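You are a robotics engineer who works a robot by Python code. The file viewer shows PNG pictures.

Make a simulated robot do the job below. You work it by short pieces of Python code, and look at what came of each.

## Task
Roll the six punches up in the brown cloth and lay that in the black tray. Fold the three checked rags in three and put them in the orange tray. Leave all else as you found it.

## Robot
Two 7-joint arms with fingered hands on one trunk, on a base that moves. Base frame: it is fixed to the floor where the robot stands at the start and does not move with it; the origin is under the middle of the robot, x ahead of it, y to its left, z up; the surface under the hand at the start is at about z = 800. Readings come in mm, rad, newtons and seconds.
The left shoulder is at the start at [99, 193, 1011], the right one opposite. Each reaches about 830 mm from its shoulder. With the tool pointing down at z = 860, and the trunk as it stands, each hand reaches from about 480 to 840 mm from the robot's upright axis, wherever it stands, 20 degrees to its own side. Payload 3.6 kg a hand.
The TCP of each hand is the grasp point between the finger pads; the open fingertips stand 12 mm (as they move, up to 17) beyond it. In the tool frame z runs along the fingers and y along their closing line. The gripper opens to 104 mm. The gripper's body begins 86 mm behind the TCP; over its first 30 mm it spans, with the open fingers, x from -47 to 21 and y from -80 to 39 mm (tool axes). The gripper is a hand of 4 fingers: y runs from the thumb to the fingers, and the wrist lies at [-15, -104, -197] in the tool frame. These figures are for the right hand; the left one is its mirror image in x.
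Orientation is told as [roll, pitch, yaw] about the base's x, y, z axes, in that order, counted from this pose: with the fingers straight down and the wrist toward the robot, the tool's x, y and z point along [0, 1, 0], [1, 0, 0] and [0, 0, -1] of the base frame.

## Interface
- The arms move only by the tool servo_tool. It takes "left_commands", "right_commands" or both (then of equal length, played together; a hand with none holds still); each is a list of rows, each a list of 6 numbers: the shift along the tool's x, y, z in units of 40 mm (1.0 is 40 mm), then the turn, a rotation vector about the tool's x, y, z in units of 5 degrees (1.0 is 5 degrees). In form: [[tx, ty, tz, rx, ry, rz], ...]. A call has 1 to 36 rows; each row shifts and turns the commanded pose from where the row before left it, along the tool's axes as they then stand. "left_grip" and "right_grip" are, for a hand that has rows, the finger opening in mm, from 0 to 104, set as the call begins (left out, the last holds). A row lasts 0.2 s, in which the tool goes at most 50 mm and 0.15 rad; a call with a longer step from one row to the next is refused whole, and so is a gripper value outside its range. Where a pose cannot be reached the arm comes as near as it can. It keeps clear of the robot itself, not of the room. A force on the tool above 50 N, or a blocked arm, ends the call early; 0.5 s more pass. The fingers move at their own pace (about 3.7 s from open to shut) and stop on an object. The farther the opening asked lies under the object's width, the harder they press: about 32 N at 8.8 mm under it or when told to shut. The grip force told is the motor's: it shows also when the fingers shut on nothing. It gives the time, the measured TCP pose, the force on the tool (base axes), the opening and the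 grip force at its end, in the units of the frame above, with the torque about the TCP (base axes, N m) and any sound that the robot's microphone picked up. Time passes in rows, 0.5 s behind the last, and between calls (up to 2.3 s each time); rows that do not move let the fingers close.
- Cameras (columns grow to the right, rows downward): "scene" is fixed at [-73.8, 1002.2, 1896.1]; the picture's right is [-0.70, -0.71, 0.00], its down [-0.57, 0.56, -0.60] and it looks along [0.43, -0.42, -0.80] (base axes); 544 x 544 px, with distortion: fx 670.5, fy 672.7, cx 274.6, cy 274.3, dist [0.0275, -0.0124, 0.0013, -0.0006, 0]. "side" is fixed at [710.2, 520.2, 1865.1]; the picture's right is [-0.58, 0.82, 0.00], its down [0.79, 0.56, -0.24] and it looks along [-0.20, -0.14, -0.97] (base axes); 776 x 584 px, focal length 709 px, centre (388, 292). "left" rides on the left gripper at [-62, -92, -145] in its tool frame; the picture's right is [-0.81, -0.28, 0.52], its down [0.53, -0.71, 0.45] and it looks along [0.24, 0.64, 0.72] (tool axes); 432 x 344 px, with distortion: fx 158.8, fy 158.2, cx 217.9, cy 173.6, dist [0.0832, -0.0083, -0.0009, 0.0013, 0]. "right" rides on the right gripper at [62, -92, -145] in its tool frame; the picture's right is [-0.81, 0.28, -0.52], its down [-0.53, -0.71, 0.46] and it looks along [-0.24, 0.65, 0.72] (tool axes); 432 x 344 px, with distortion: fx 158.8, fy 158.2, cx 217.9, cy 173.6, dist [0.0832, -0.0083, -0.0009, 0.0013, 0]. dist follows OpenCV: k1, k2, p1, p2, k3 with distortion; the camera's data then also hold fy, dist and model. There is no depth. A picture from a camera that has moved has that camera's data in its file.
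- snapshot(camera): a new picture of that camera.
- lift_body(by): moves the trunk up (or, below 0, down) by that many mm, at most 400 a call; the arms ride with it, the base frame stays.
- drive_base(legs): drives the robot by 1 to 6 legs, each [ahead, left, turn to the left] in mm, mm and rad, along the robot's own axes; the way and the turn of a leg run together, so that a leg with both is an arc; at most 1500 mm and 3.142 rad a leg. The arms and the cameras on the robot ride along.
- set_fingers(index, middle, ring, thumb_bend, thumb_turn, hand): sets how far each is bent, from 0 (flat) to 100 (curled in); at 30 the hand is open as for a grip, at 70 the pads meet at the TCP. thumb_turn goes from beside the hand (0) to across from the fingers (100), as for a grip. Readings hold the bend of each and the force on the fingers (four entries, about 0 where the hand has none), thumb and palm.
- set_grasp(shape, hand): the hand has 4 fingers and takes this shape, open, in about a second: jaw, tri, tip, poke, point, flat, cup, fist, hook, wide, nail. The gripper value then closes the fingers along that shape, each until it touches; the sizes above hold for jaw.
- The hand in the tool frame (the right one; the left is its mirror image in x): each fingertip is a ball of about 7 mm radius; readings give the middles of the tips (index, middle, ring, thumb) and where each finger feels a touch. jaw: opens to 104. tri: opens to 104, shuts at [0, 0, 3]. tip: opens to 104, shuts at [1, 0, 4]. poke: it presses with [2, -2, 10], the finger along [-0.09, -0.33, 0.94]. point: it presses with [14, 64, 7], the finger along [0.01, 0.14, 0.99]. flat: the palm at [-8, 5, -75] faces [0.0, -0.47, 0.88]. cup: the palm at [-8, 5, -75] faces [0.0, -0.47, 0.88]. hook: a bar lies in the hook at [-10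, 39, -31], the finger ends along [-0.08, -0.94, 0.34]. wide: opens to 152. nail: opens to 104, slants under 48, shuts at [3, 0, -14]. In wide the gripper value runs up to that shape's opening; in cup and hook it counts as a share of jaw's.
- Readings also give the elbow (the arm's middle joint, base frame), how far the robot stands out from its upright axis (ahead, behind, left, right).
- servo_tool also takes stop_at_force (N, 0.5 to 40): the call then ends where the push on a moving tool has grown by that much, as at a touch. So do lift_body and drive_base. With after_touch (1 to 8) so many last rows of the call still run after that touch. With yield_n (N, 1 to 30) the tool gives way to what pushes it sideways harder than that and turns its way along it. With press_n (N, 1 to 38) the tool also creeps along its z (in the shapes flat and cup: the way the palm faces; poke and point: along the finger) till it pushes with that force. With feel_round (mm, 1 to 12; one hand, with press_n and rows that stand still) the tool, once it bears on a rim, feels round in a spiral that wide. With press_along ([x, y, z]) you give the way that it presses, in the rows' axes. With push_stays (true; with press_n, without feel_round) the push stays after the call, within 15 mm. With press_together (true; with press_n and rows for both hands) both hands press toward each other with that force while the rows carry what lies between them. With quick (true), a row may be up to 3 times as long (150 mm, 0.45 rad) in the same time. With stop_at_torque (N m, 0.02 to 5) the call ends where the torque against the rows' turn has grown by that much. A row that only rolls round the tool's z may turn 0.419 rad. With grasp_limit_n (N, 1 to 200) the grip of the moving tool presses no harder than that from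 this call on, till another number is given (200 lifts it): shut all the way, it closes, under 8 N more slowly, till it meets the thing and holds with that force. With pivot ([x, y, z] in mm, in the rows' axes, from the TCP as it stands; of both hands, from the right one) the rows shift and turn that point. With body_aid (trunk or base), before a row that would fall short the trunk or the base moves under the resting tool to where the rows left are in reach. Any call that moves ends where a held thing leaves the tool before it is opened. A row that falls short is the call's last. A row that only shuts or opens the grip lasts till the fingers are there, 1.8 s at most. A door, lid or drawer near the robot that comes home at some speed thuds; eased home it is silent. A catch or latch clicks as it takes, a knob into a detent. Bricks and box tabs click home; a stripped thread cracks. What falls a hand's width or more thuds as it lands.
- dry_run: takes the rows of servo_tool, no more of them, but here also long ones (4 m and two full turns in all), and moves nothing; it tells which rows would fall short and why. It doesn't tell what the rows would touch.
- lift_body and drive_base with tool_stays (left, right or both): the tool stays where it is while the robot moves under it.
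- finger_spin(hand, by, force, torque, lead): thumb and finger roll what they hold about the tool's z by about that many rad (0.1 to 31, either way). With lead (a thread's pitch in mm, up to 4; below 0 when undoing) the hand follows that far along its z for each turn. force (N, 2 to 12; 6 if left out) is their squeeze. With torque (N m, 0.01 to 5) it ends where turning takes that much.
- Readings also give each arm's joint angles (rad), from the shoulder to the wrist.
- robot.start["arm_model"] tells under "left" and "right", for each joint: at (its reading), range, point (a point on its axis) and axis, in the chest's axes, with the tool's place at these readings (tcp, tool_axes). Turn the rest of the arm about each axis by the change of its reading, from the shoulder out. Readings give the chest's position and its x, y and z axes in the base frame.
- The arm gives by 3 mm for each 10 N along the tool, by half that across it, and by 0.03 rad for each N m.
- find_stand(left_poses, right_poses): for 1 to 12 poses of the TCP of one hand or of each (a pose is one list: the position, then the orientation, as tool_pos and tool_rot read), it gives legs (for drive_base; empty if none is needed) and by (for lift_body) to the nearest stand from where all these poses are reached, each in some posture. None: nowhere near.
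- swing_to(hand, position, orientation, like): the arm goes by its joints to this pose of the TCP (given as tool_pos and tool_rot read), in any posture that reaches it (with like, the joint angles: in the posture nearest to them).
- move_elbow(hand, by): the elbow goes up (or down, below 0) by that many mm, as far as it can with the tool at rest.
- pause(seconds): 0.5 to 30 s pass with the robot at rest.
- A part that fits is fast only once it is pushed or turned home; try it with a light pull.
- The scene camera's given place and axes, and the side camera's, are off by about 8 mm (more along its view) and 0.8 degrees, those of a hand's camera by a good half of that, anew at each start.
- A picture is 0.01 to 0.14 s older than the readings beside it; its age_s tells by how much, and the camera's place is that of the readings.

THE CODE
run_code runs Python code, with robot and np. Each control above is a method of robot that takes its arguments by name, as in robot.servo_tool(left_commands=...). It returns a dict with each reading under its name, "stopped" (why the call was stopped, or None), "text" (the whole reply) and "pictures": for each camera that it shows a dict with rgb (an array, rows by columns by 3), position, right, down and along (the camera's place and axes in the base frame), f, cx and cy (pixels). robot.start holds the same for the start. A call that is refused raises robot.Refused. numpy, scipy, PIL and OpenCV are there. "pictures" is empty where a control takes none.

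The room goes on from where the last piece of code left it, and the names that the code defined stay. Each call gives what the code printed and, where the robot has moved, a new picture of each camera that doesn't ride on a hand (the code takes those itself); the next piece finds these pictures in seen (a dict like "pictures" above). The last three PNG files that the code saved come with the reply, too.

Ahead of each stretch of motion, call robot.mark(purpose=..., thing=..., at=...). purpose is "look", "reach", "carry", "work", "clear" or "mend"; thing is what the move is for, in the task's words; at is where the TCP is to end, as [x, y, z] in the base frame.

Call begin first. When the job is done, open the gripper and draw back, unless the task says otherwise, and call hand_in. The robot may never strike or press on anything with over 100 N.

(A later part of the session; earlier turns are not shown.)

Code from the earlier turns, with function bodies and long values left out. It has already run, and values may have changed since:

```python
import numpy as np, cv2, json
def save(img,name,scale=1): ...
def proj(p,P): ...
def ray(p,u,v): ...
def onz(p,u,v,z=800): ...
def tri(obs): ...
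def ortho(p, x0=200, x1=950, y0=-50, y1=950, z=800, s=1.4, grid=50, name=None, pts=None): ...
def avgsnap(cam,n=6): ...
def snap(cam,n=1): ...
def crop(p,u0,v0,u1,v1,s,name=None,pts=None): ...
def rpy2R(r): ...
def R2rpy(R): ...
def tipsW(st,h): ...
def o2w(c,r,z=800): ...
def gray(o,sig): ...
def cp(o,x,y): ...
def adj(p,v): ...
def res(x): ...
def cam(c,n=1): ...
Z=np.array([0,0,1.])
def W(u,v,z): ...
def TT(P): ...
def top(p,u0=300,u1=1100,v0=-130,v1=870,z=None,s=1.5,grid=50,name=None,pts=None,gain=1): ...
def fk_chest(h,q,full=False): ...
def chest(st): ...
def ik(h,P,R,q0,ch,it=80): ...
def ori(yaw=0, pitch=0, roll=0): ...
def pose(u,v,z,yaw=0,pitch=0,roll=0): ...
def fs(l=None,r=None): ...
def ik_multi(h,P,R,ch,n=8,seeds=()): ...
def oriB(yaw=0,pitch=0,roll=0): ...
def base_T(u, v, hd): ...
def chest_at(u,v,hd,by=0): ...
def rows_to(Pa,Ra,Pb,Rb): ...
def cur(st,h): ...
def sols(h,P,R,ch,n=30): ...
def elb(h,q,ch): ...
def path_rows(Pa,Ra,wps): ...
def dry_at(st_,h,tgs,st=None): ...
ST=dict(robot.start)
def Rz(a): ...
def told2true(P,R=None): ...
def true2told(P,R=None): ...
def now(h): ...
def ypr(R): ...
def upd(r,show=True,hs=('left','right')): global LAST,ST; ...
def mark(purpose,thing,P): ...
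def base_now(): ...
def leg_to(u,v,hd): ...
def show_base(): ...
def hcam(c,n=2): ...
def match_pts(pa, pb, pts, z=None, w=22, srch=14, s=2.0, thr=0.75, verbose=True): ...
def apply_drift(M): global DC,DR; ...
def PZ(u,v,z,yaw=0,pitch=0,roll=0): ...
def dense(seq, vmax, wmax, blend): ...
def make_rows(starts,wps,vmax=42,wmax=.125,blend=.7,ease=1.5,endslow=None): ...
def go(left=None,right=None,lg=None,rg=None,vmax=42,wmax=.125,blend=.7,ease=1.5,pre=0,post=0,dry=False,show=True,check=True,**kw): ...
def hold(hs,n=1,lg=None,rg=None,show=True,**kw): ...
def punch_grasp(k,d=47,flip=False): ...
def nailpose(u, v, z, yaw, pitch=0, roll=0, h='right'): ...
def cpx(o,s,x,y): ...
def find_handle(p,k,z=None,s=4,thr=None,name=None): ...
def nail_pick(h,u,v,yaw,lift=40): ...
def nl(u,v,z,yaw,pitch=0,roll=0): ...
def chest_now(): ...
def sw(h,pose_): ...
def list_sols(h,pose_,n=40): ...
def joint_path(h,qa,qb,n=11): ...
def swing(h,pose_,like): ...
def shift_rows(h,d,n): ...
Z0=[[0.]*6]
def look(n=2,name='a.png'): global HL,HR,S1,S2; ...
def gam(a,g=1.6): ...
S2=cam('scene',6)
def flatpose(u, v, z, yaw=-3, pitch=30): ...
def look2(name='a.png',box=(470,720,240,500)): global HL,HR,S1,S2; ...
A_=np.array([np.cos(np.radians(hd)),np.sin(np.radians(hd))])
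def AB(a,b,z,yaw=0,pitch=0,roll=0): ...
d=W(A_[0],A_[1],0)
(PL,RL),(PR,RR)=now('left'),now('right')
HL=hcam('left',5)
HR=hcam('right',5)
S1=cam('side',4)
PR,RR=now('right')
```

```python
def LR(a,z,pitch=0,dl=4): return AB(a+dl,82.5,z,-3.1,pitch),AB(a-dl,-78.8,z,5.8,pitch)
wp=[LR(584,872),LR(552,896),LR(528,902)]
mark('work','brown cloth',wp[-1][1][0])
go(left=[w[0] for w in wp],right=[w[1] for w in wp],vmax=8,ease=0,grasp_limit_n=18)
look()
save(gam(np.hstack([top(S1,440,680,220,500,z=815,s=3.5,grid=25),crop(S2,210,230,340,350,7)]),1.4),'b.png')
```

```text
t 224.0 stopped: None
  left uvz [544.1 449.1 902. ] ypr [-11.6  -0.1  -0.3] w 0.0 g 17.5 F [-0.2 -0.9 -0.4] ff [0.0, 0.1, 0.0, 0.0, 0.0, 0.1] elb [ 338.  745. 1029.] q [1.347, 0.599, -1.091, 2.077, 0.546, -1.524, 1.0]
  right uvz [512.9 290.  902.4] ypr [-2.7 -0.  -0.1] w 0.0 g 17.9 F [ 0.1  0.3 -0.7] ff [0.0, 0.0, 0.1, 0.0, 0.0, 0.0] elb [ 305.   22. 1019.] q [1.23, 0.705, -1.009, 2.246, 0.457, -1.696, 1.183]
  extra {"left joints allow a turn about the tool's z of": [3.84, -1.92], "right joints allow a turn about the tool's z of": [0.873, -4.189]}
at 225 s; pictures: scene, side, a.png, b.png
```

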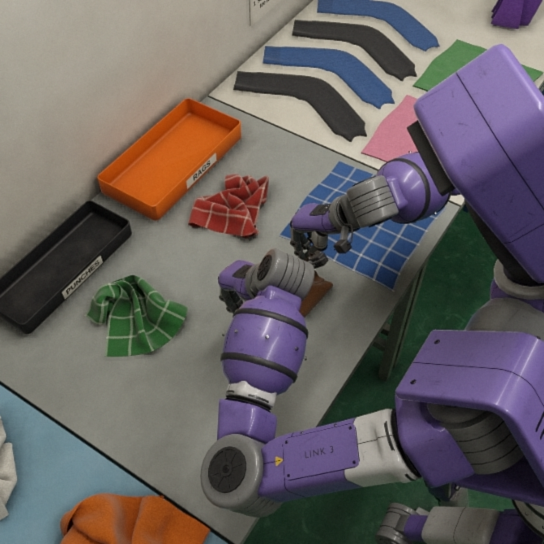

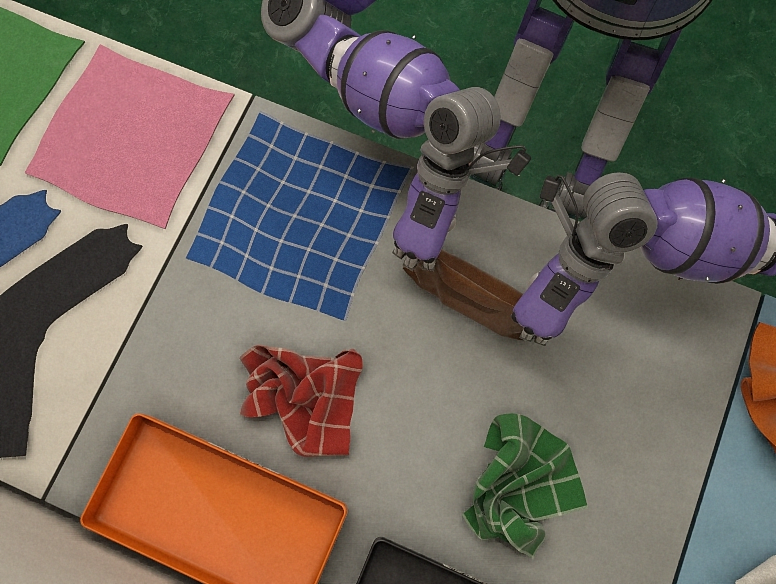

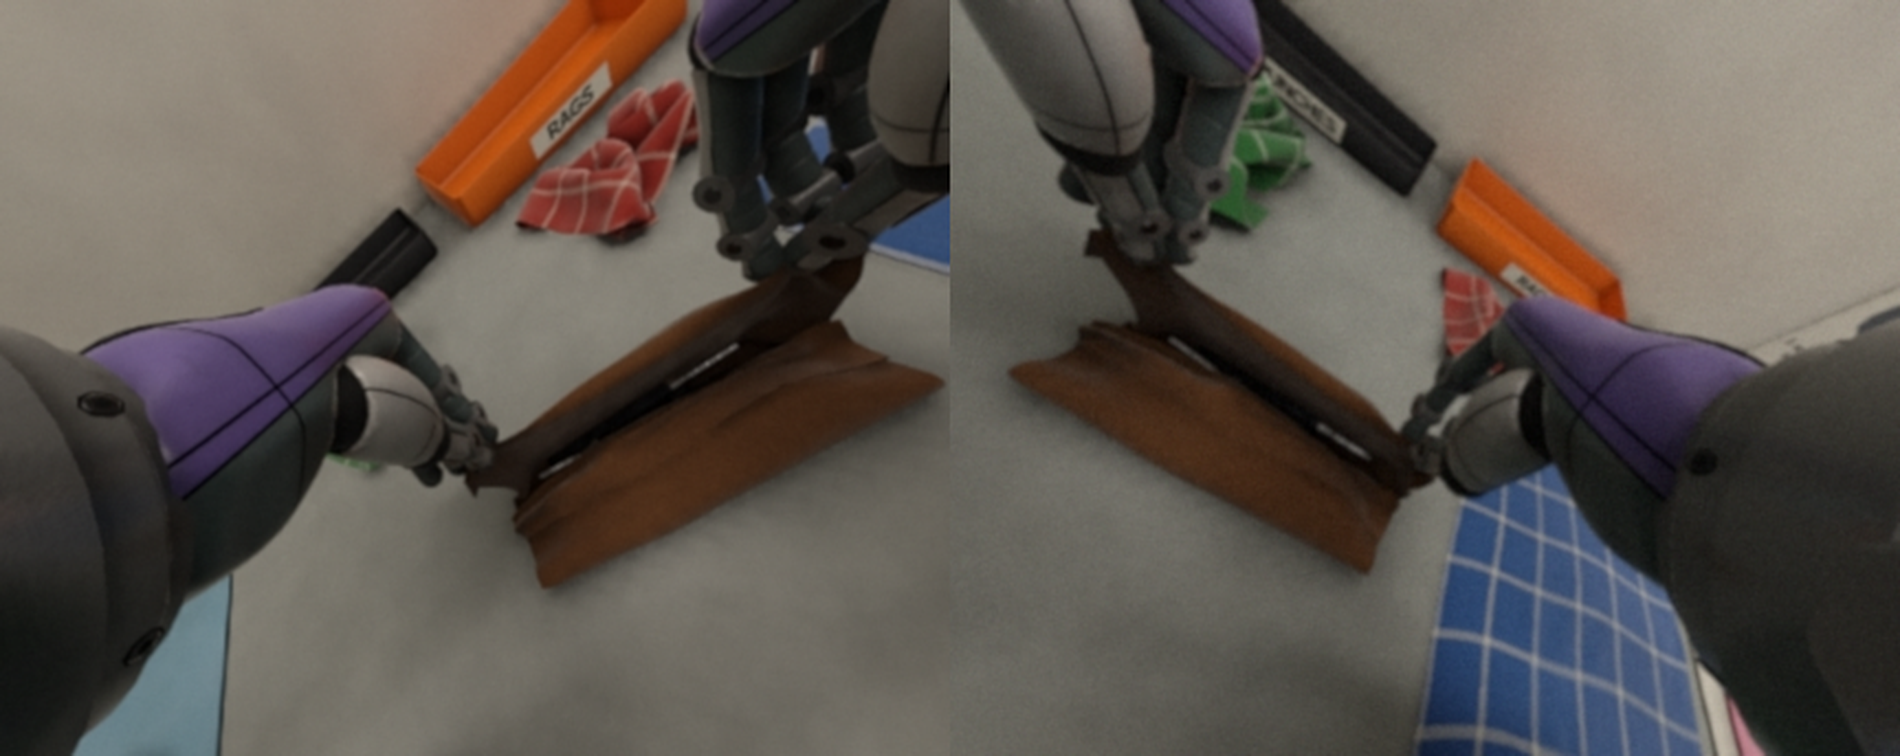

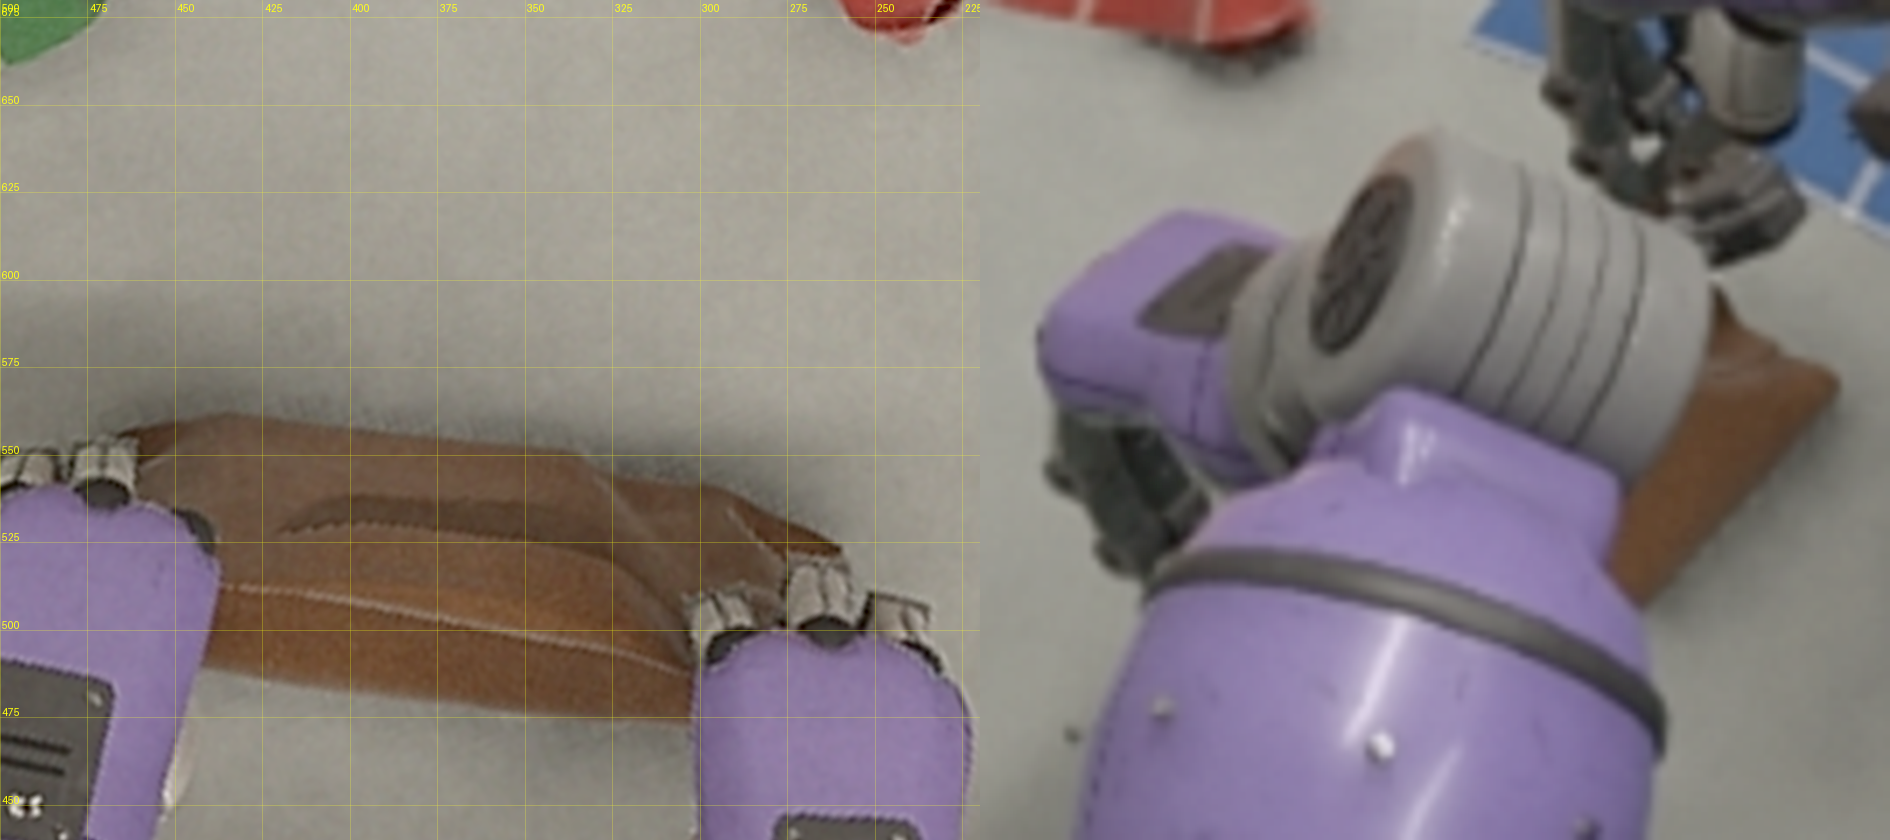

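```python
print(ST['left_fingertips'],ST['right_fingertips'])
wp=[LR(512,913),LR(540,912),LR(600,872),LR(636,828),LR(638,817)]
mark('mend','brown cloth',wp[-1][1][0])
go(left=[w[0] for w in wp],right=[w[1] for w in wp],vmax=12,ease=0,blend=.4)
look()
save(gam(np.hstack([top(S1,440,680,220,500,z=815,s=3.5,grid=25),crop(S2,210,230,340,350,7)]),1.4),'b.png')
```

```text
[[-8.2, 7.4, 5.2], [11.8, -1.3, 2.9], [28.5, -0.9, 0.6], [-1.5, -3.3, 3.4]] [[9.6, 8.7, 4.3], [-11.1, 0.2, 1.0], [-28.2, 0.0, 1.1], [0.9, -0.2, -0.1]]
t 228.1 stopped: None
  left uvz [652.9 431.8 817.1] ypr [-11.7   0.1   0.1] w 0.0 g 17.8 F [-1.1 -0.2  0.4] ff [0.0, 0.0, 0.0, 0.1, 0.1, 0.1] elb [ 362.  685. 1017.] q [1.374, 0.391, -1.154, 1.466, 0.503, -1.148, 0.817]
  right uvz [620.7 274.6 816.6] ypr [-2.7 -0.3  0.3] w 0.0 g 18.2 F [-0.2 -0.4  0.3] ff [0.0, 0.0, 0.0, 0.1, 0.0, 0.2] elb [ 318.   53. 1004.] q [1.23, 0.588, -1.03, 1.702, 0.412, -1.292, 0.997]
  extra {"left joints allow a turn about the tool's z of": [1.571, -1.222], "right joints allow a turn about the tool's z of": [0.873, -2.094]}
at 228 s; pictures: scene, side, a.png, b.png
```

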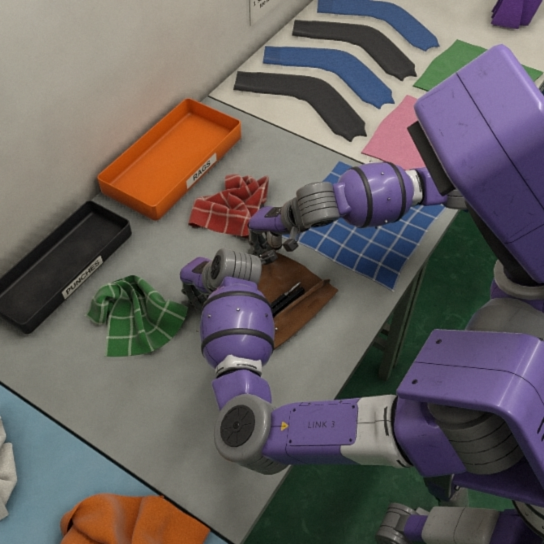

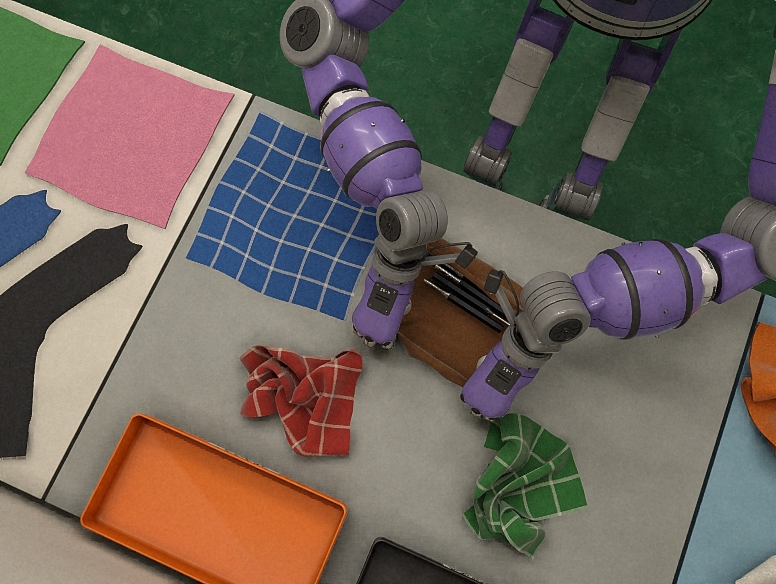

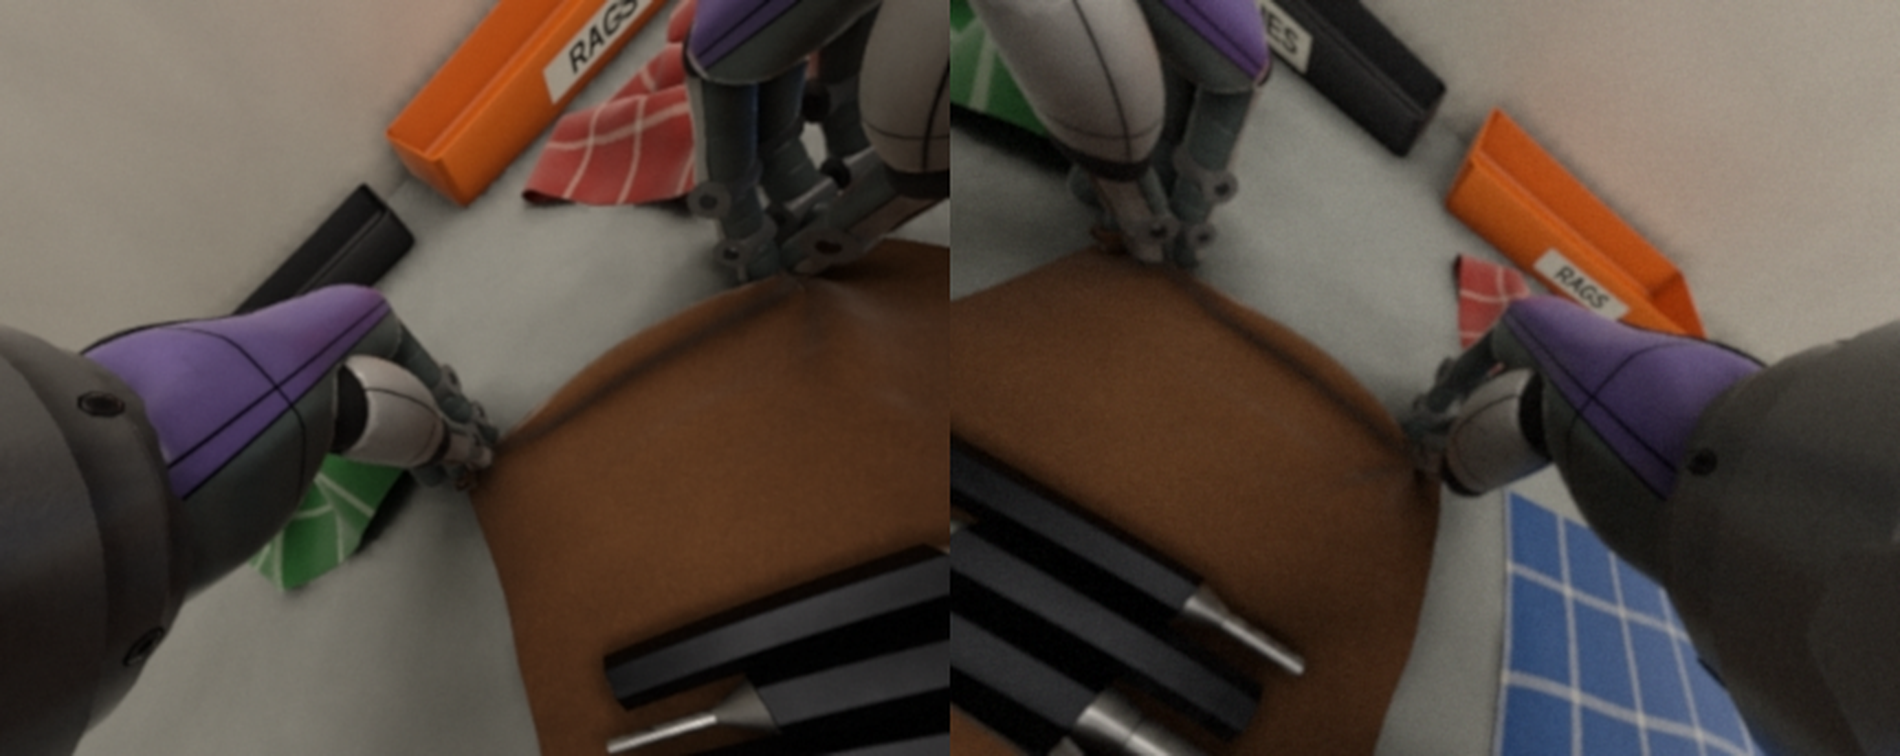

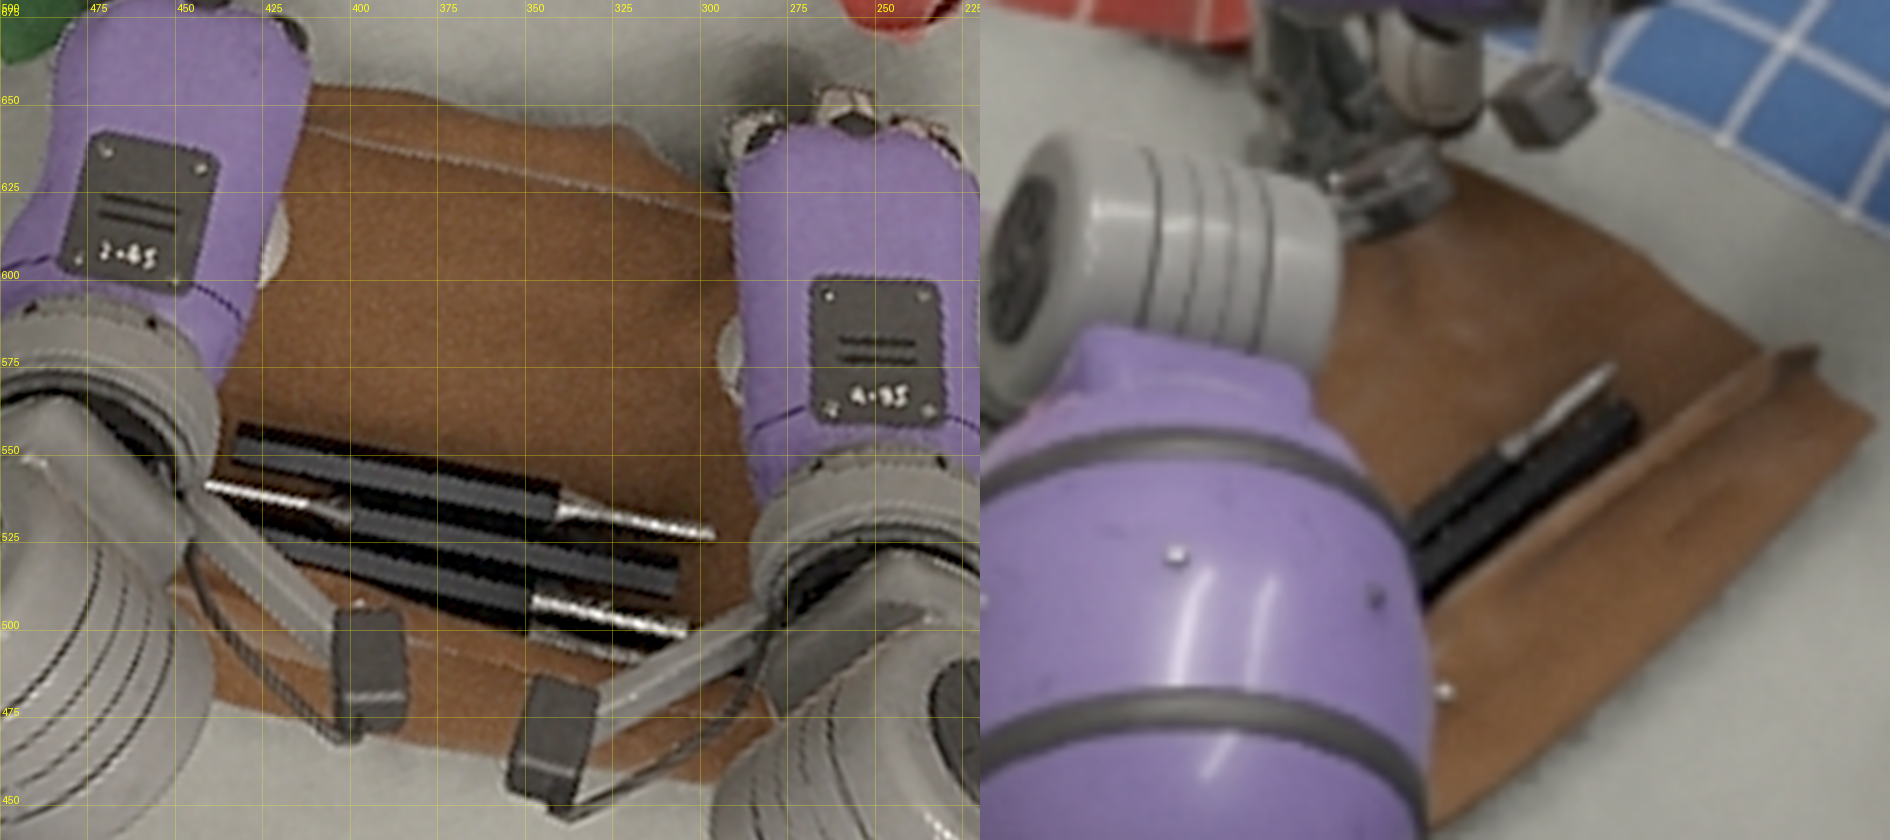

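```python
look()
print(now('left'), now('right'))
```

```text
(array([548.89762151, 558.13676665, 817.1       ]), array([[-0.00486249,  0.9999862 ,  0.00199025],
       [ 0.99998618,  0.00485849,  0.00200969],
       [ 0.00199999,  0.002     , -0.999996  ]])) (array([549.9984054 , 397.64054154, 816.6       ]), array([[-0.16112602,  0.98691715, -0.00574033],
       [ 0.98692117,  0.1611507 ,  0.00412888],
       [ 0.00499992, -0.00499998, -0.999975  ]]))
at 228 s; pictures: a.png
```

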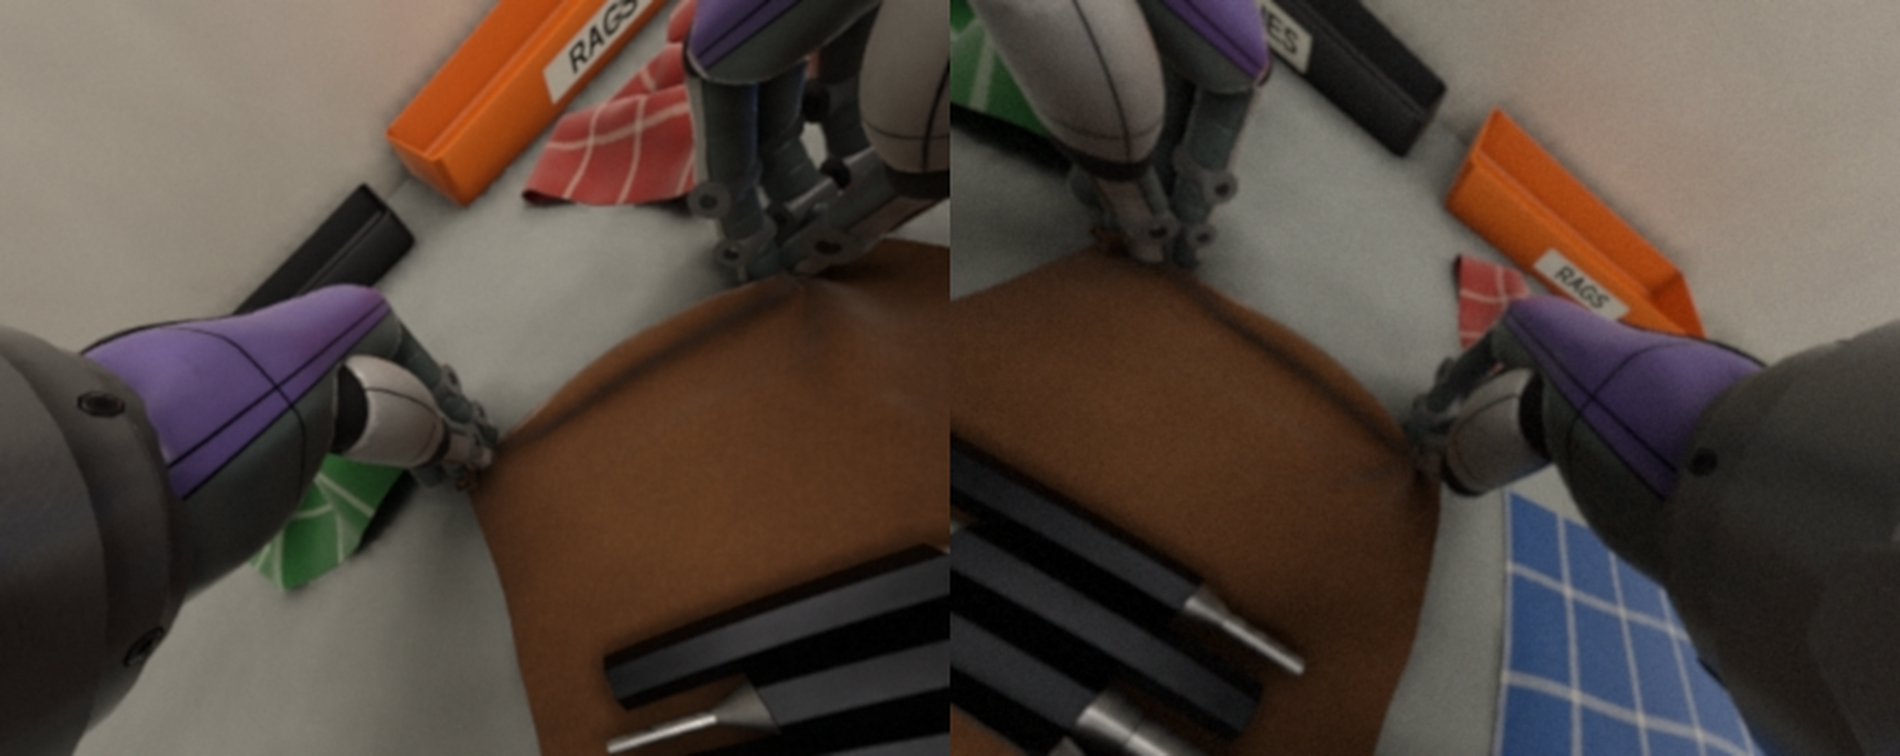

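```python
S1=cam('side',4);S2=cam('scene',4)
save(gam(top(S1,420,720,200,520,z=812,s=3,grid=25),1.5),'a.png')
save(gam(top(S2,420,720,200,520,z=812,s=3,grid=25),1.5),'b.png')
save(np.hstack([cv2.resize(S1['rgb'],(776,584)),cv2.resize(S2['rgb'],(584,584))]),'c.png',1.4)
```

```text
at 228 s; pictures: a.png, b.png, c.png
```

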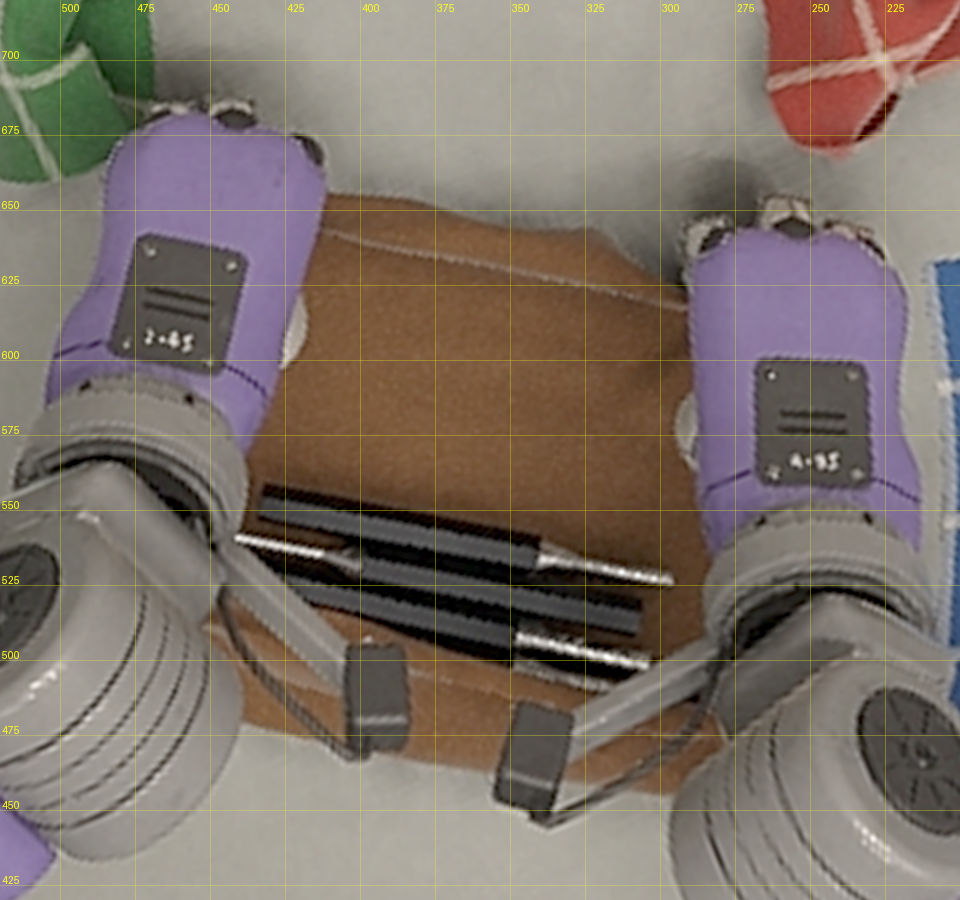

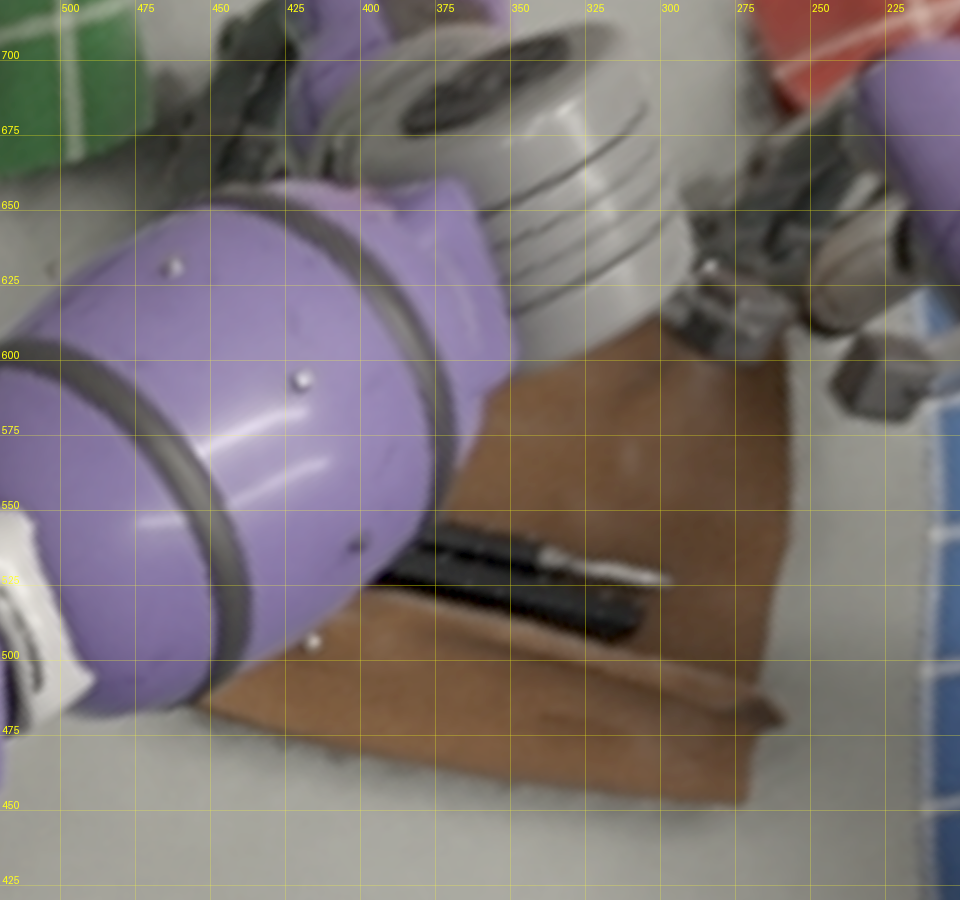

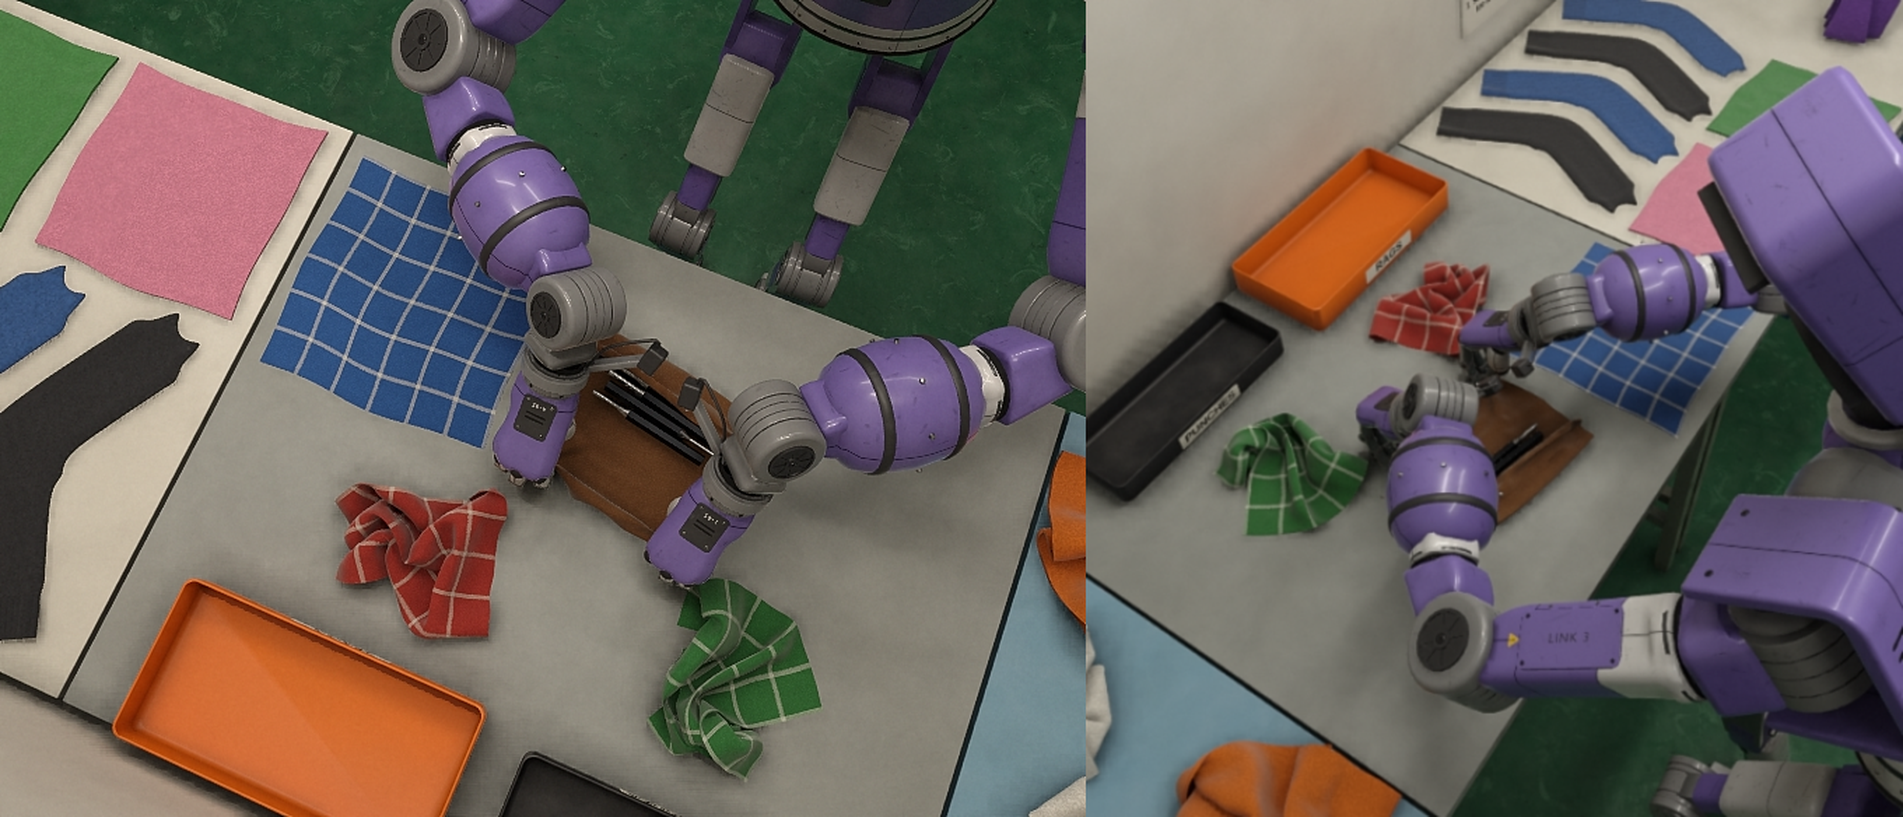

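```python
S1=cam('side',8);S2=cam('scene',8)
print(proj(S2,W(490,350,812)),proj(S1,W(490,350,812)))
c=proj(S2,W(500,340,812)).astype(int)
save(gam(crop(S2,c[0]-55,c[1]-55,c[0]+55,c[1]+55,9),1.5),'a.png')
c=proj(S1,W(500,365,812)).astype(int)
save(gam(crop(S1,c[0]-75,c[1]-60,c[0]+75,c[1]+60,8),1.5),'b.png')
```

```text
[300.94320973 308.23949864] [465.31667593 271.3804328 ]
at 228 s; pictures: a.png, b.png
```

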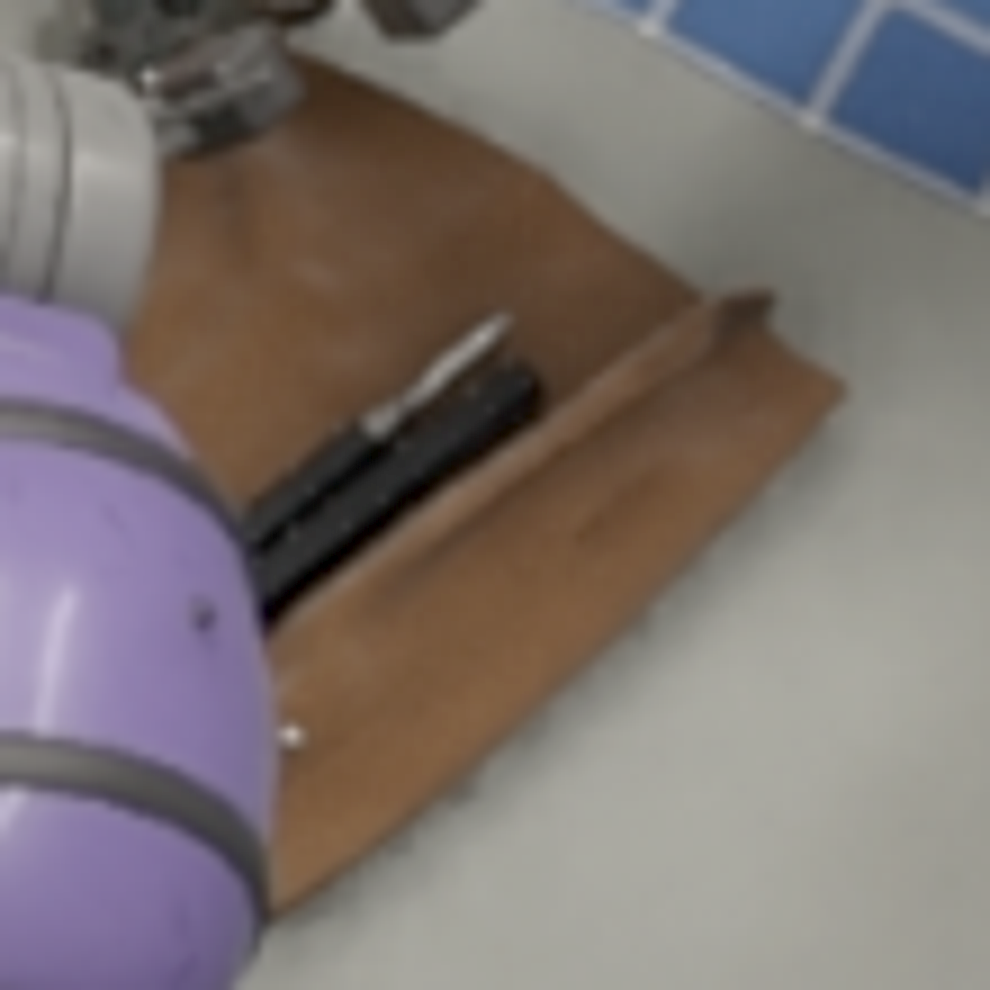

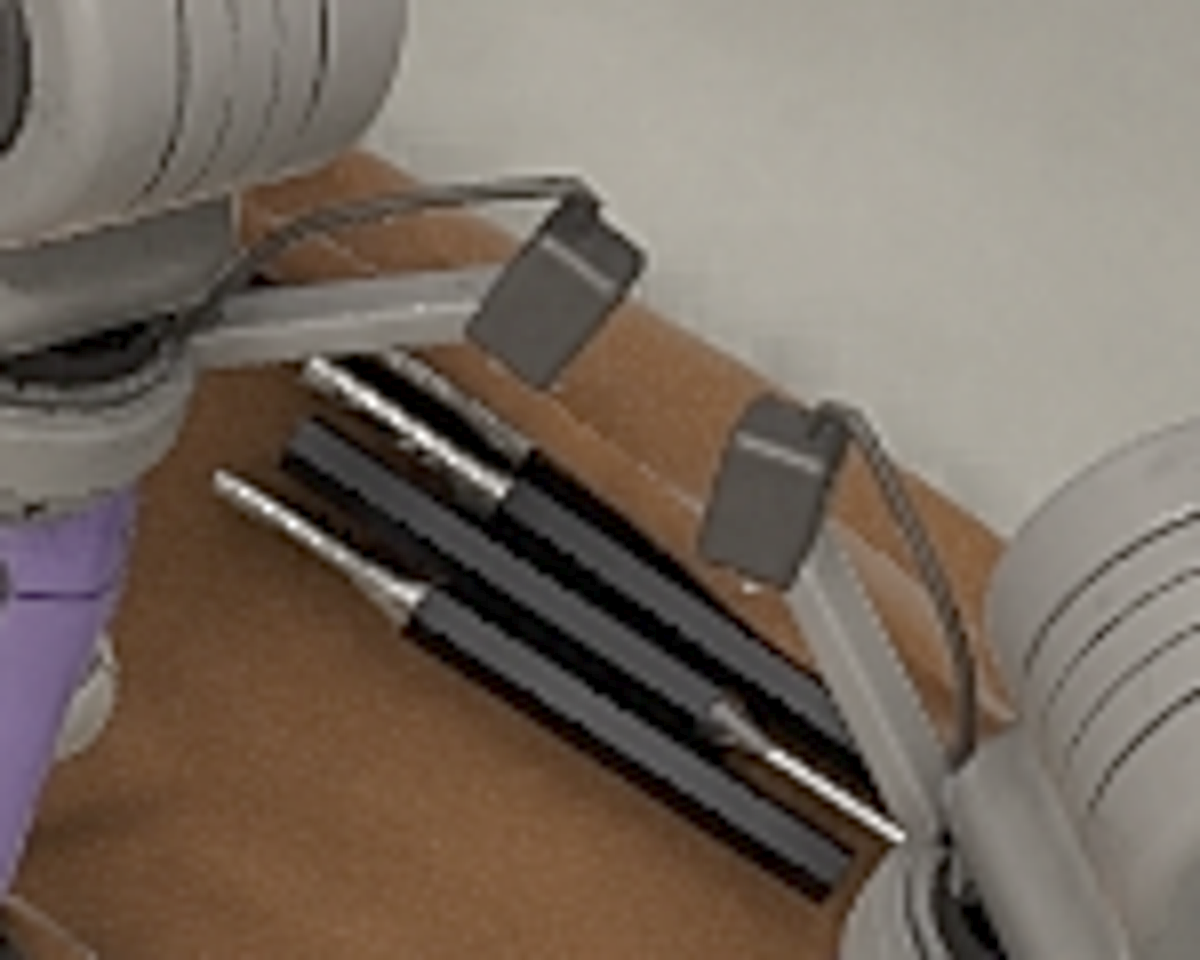

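```python
mark('clear','brown cloth',LR(638,835)[0][0])
hold(('left','right'),2,lg=24,rg=24,show=False)
tl,tr=AB(484,88,852,-2,0),AB(478,-88,852,-2,0)
print(TT(tl[0]),TT(tr[0]))
mark('reach','near flap of the brown cloth',tl[0])
a=LR(638,850)
go(left=[a[0],tl],right=[a[1],tr],lg=36,rg=36,vmax=32)
look()
save(gam(top(S1,420,720,200,520,z=812,s=3,grid=25),1.5),'b.png')
```

```text
[497.23789505 461.13739361 852.        ] [465.28934351 287.95745812 852.        ]
t 231.8 stopped: None
  left uvz [497.1 460.8 852.3] ypr [-10.5  -0.    0. ] w 36.1 g 0.1 F [-0.5 -0.2 -0.1] ff [0.0, 0.1, 0.0, 0.1, 0.0, 0.1] elb [ 303.  765. 1006.] q [1.201, 0.675, -1.162, 2.192, 0.384, -1.489, 1.098]
  right uvz [465.  287.6 851.9] ypr [-10.4   0.2  -0.2] w 34.0 g 0.0 F [-0.3 -0.1  0. ] ff [0.0, 0.1, 0.0, 0.0, 0.0, 0.0] elb [273.  23. 988.] q [1.065, 0.705, -1.096, 2.325, 0.232, -1.763, 1.363]
  extra {"left joints allow a turn about the tool's z of": [4.014, -0.698], "right joints allow a turn about the tool's z of": [0.349, -4.538]}
at 232 s; pictures: scene, side, a.png, b.png
```

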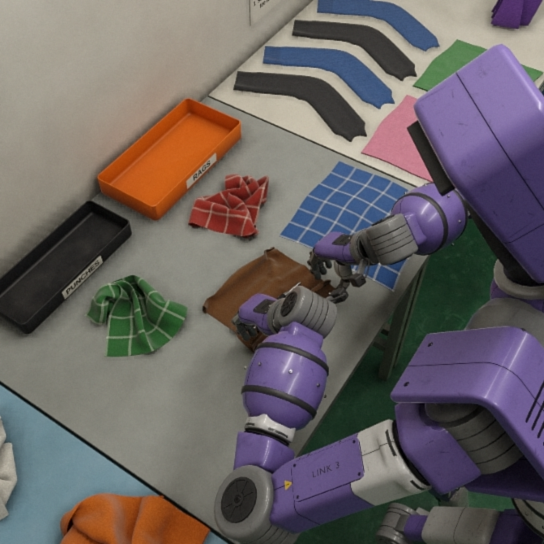

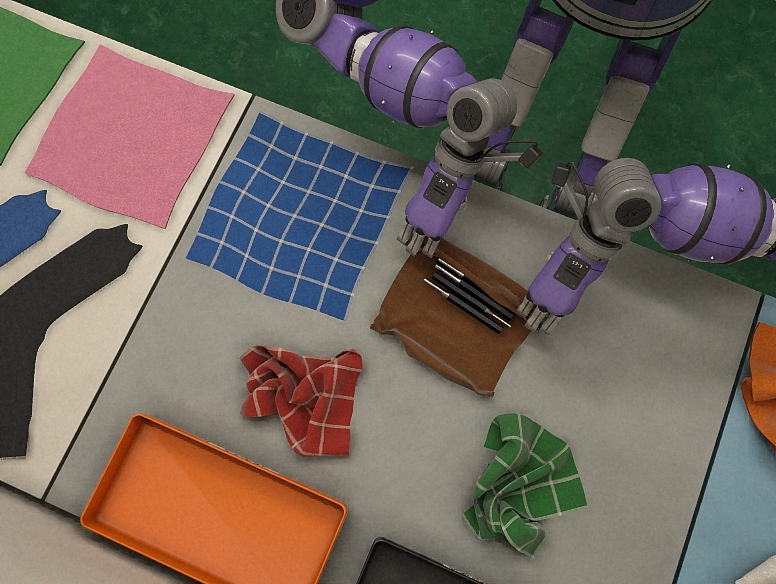

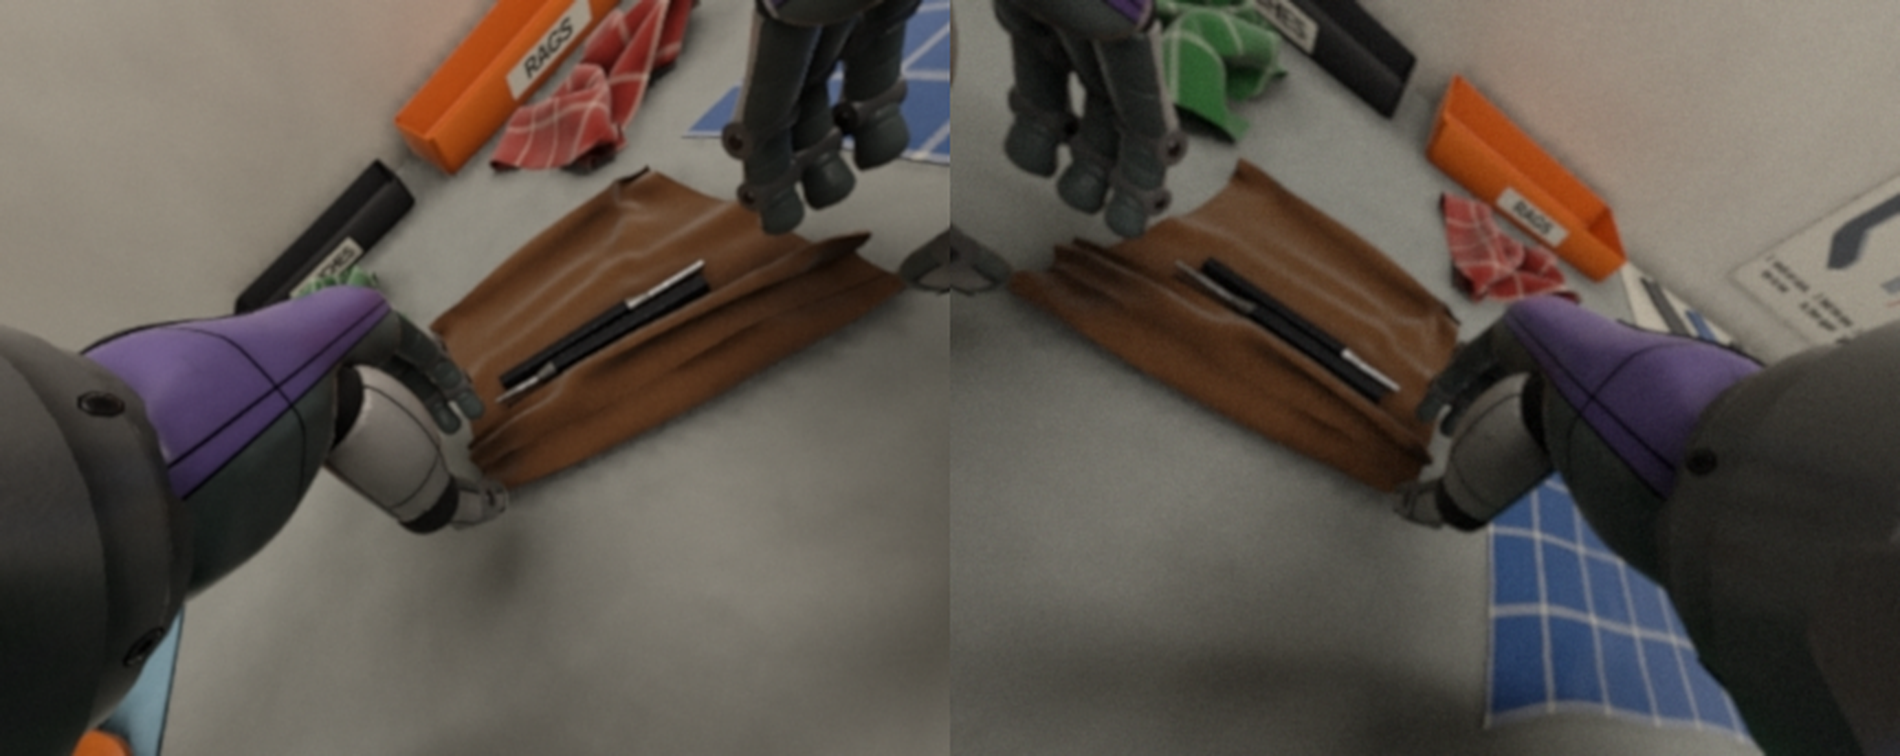

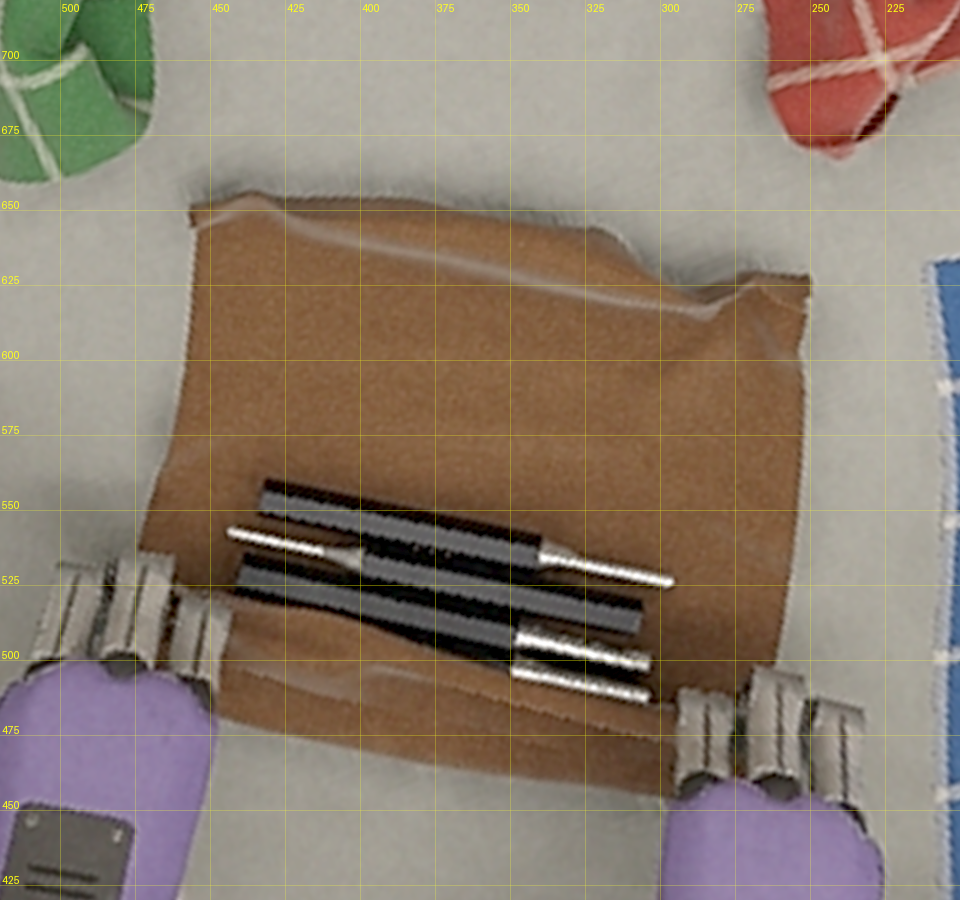

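```python
HL=hcam('left',8);HR=hcam('right',8)
save(gam(crop(HL,200,65,420,235,7),1.6),'a.png')
save(gam(crop(HR,20,65,240,235,7),1.6),'b.png')
```

```text
at 232 s; pictures: a.png, b.png
```

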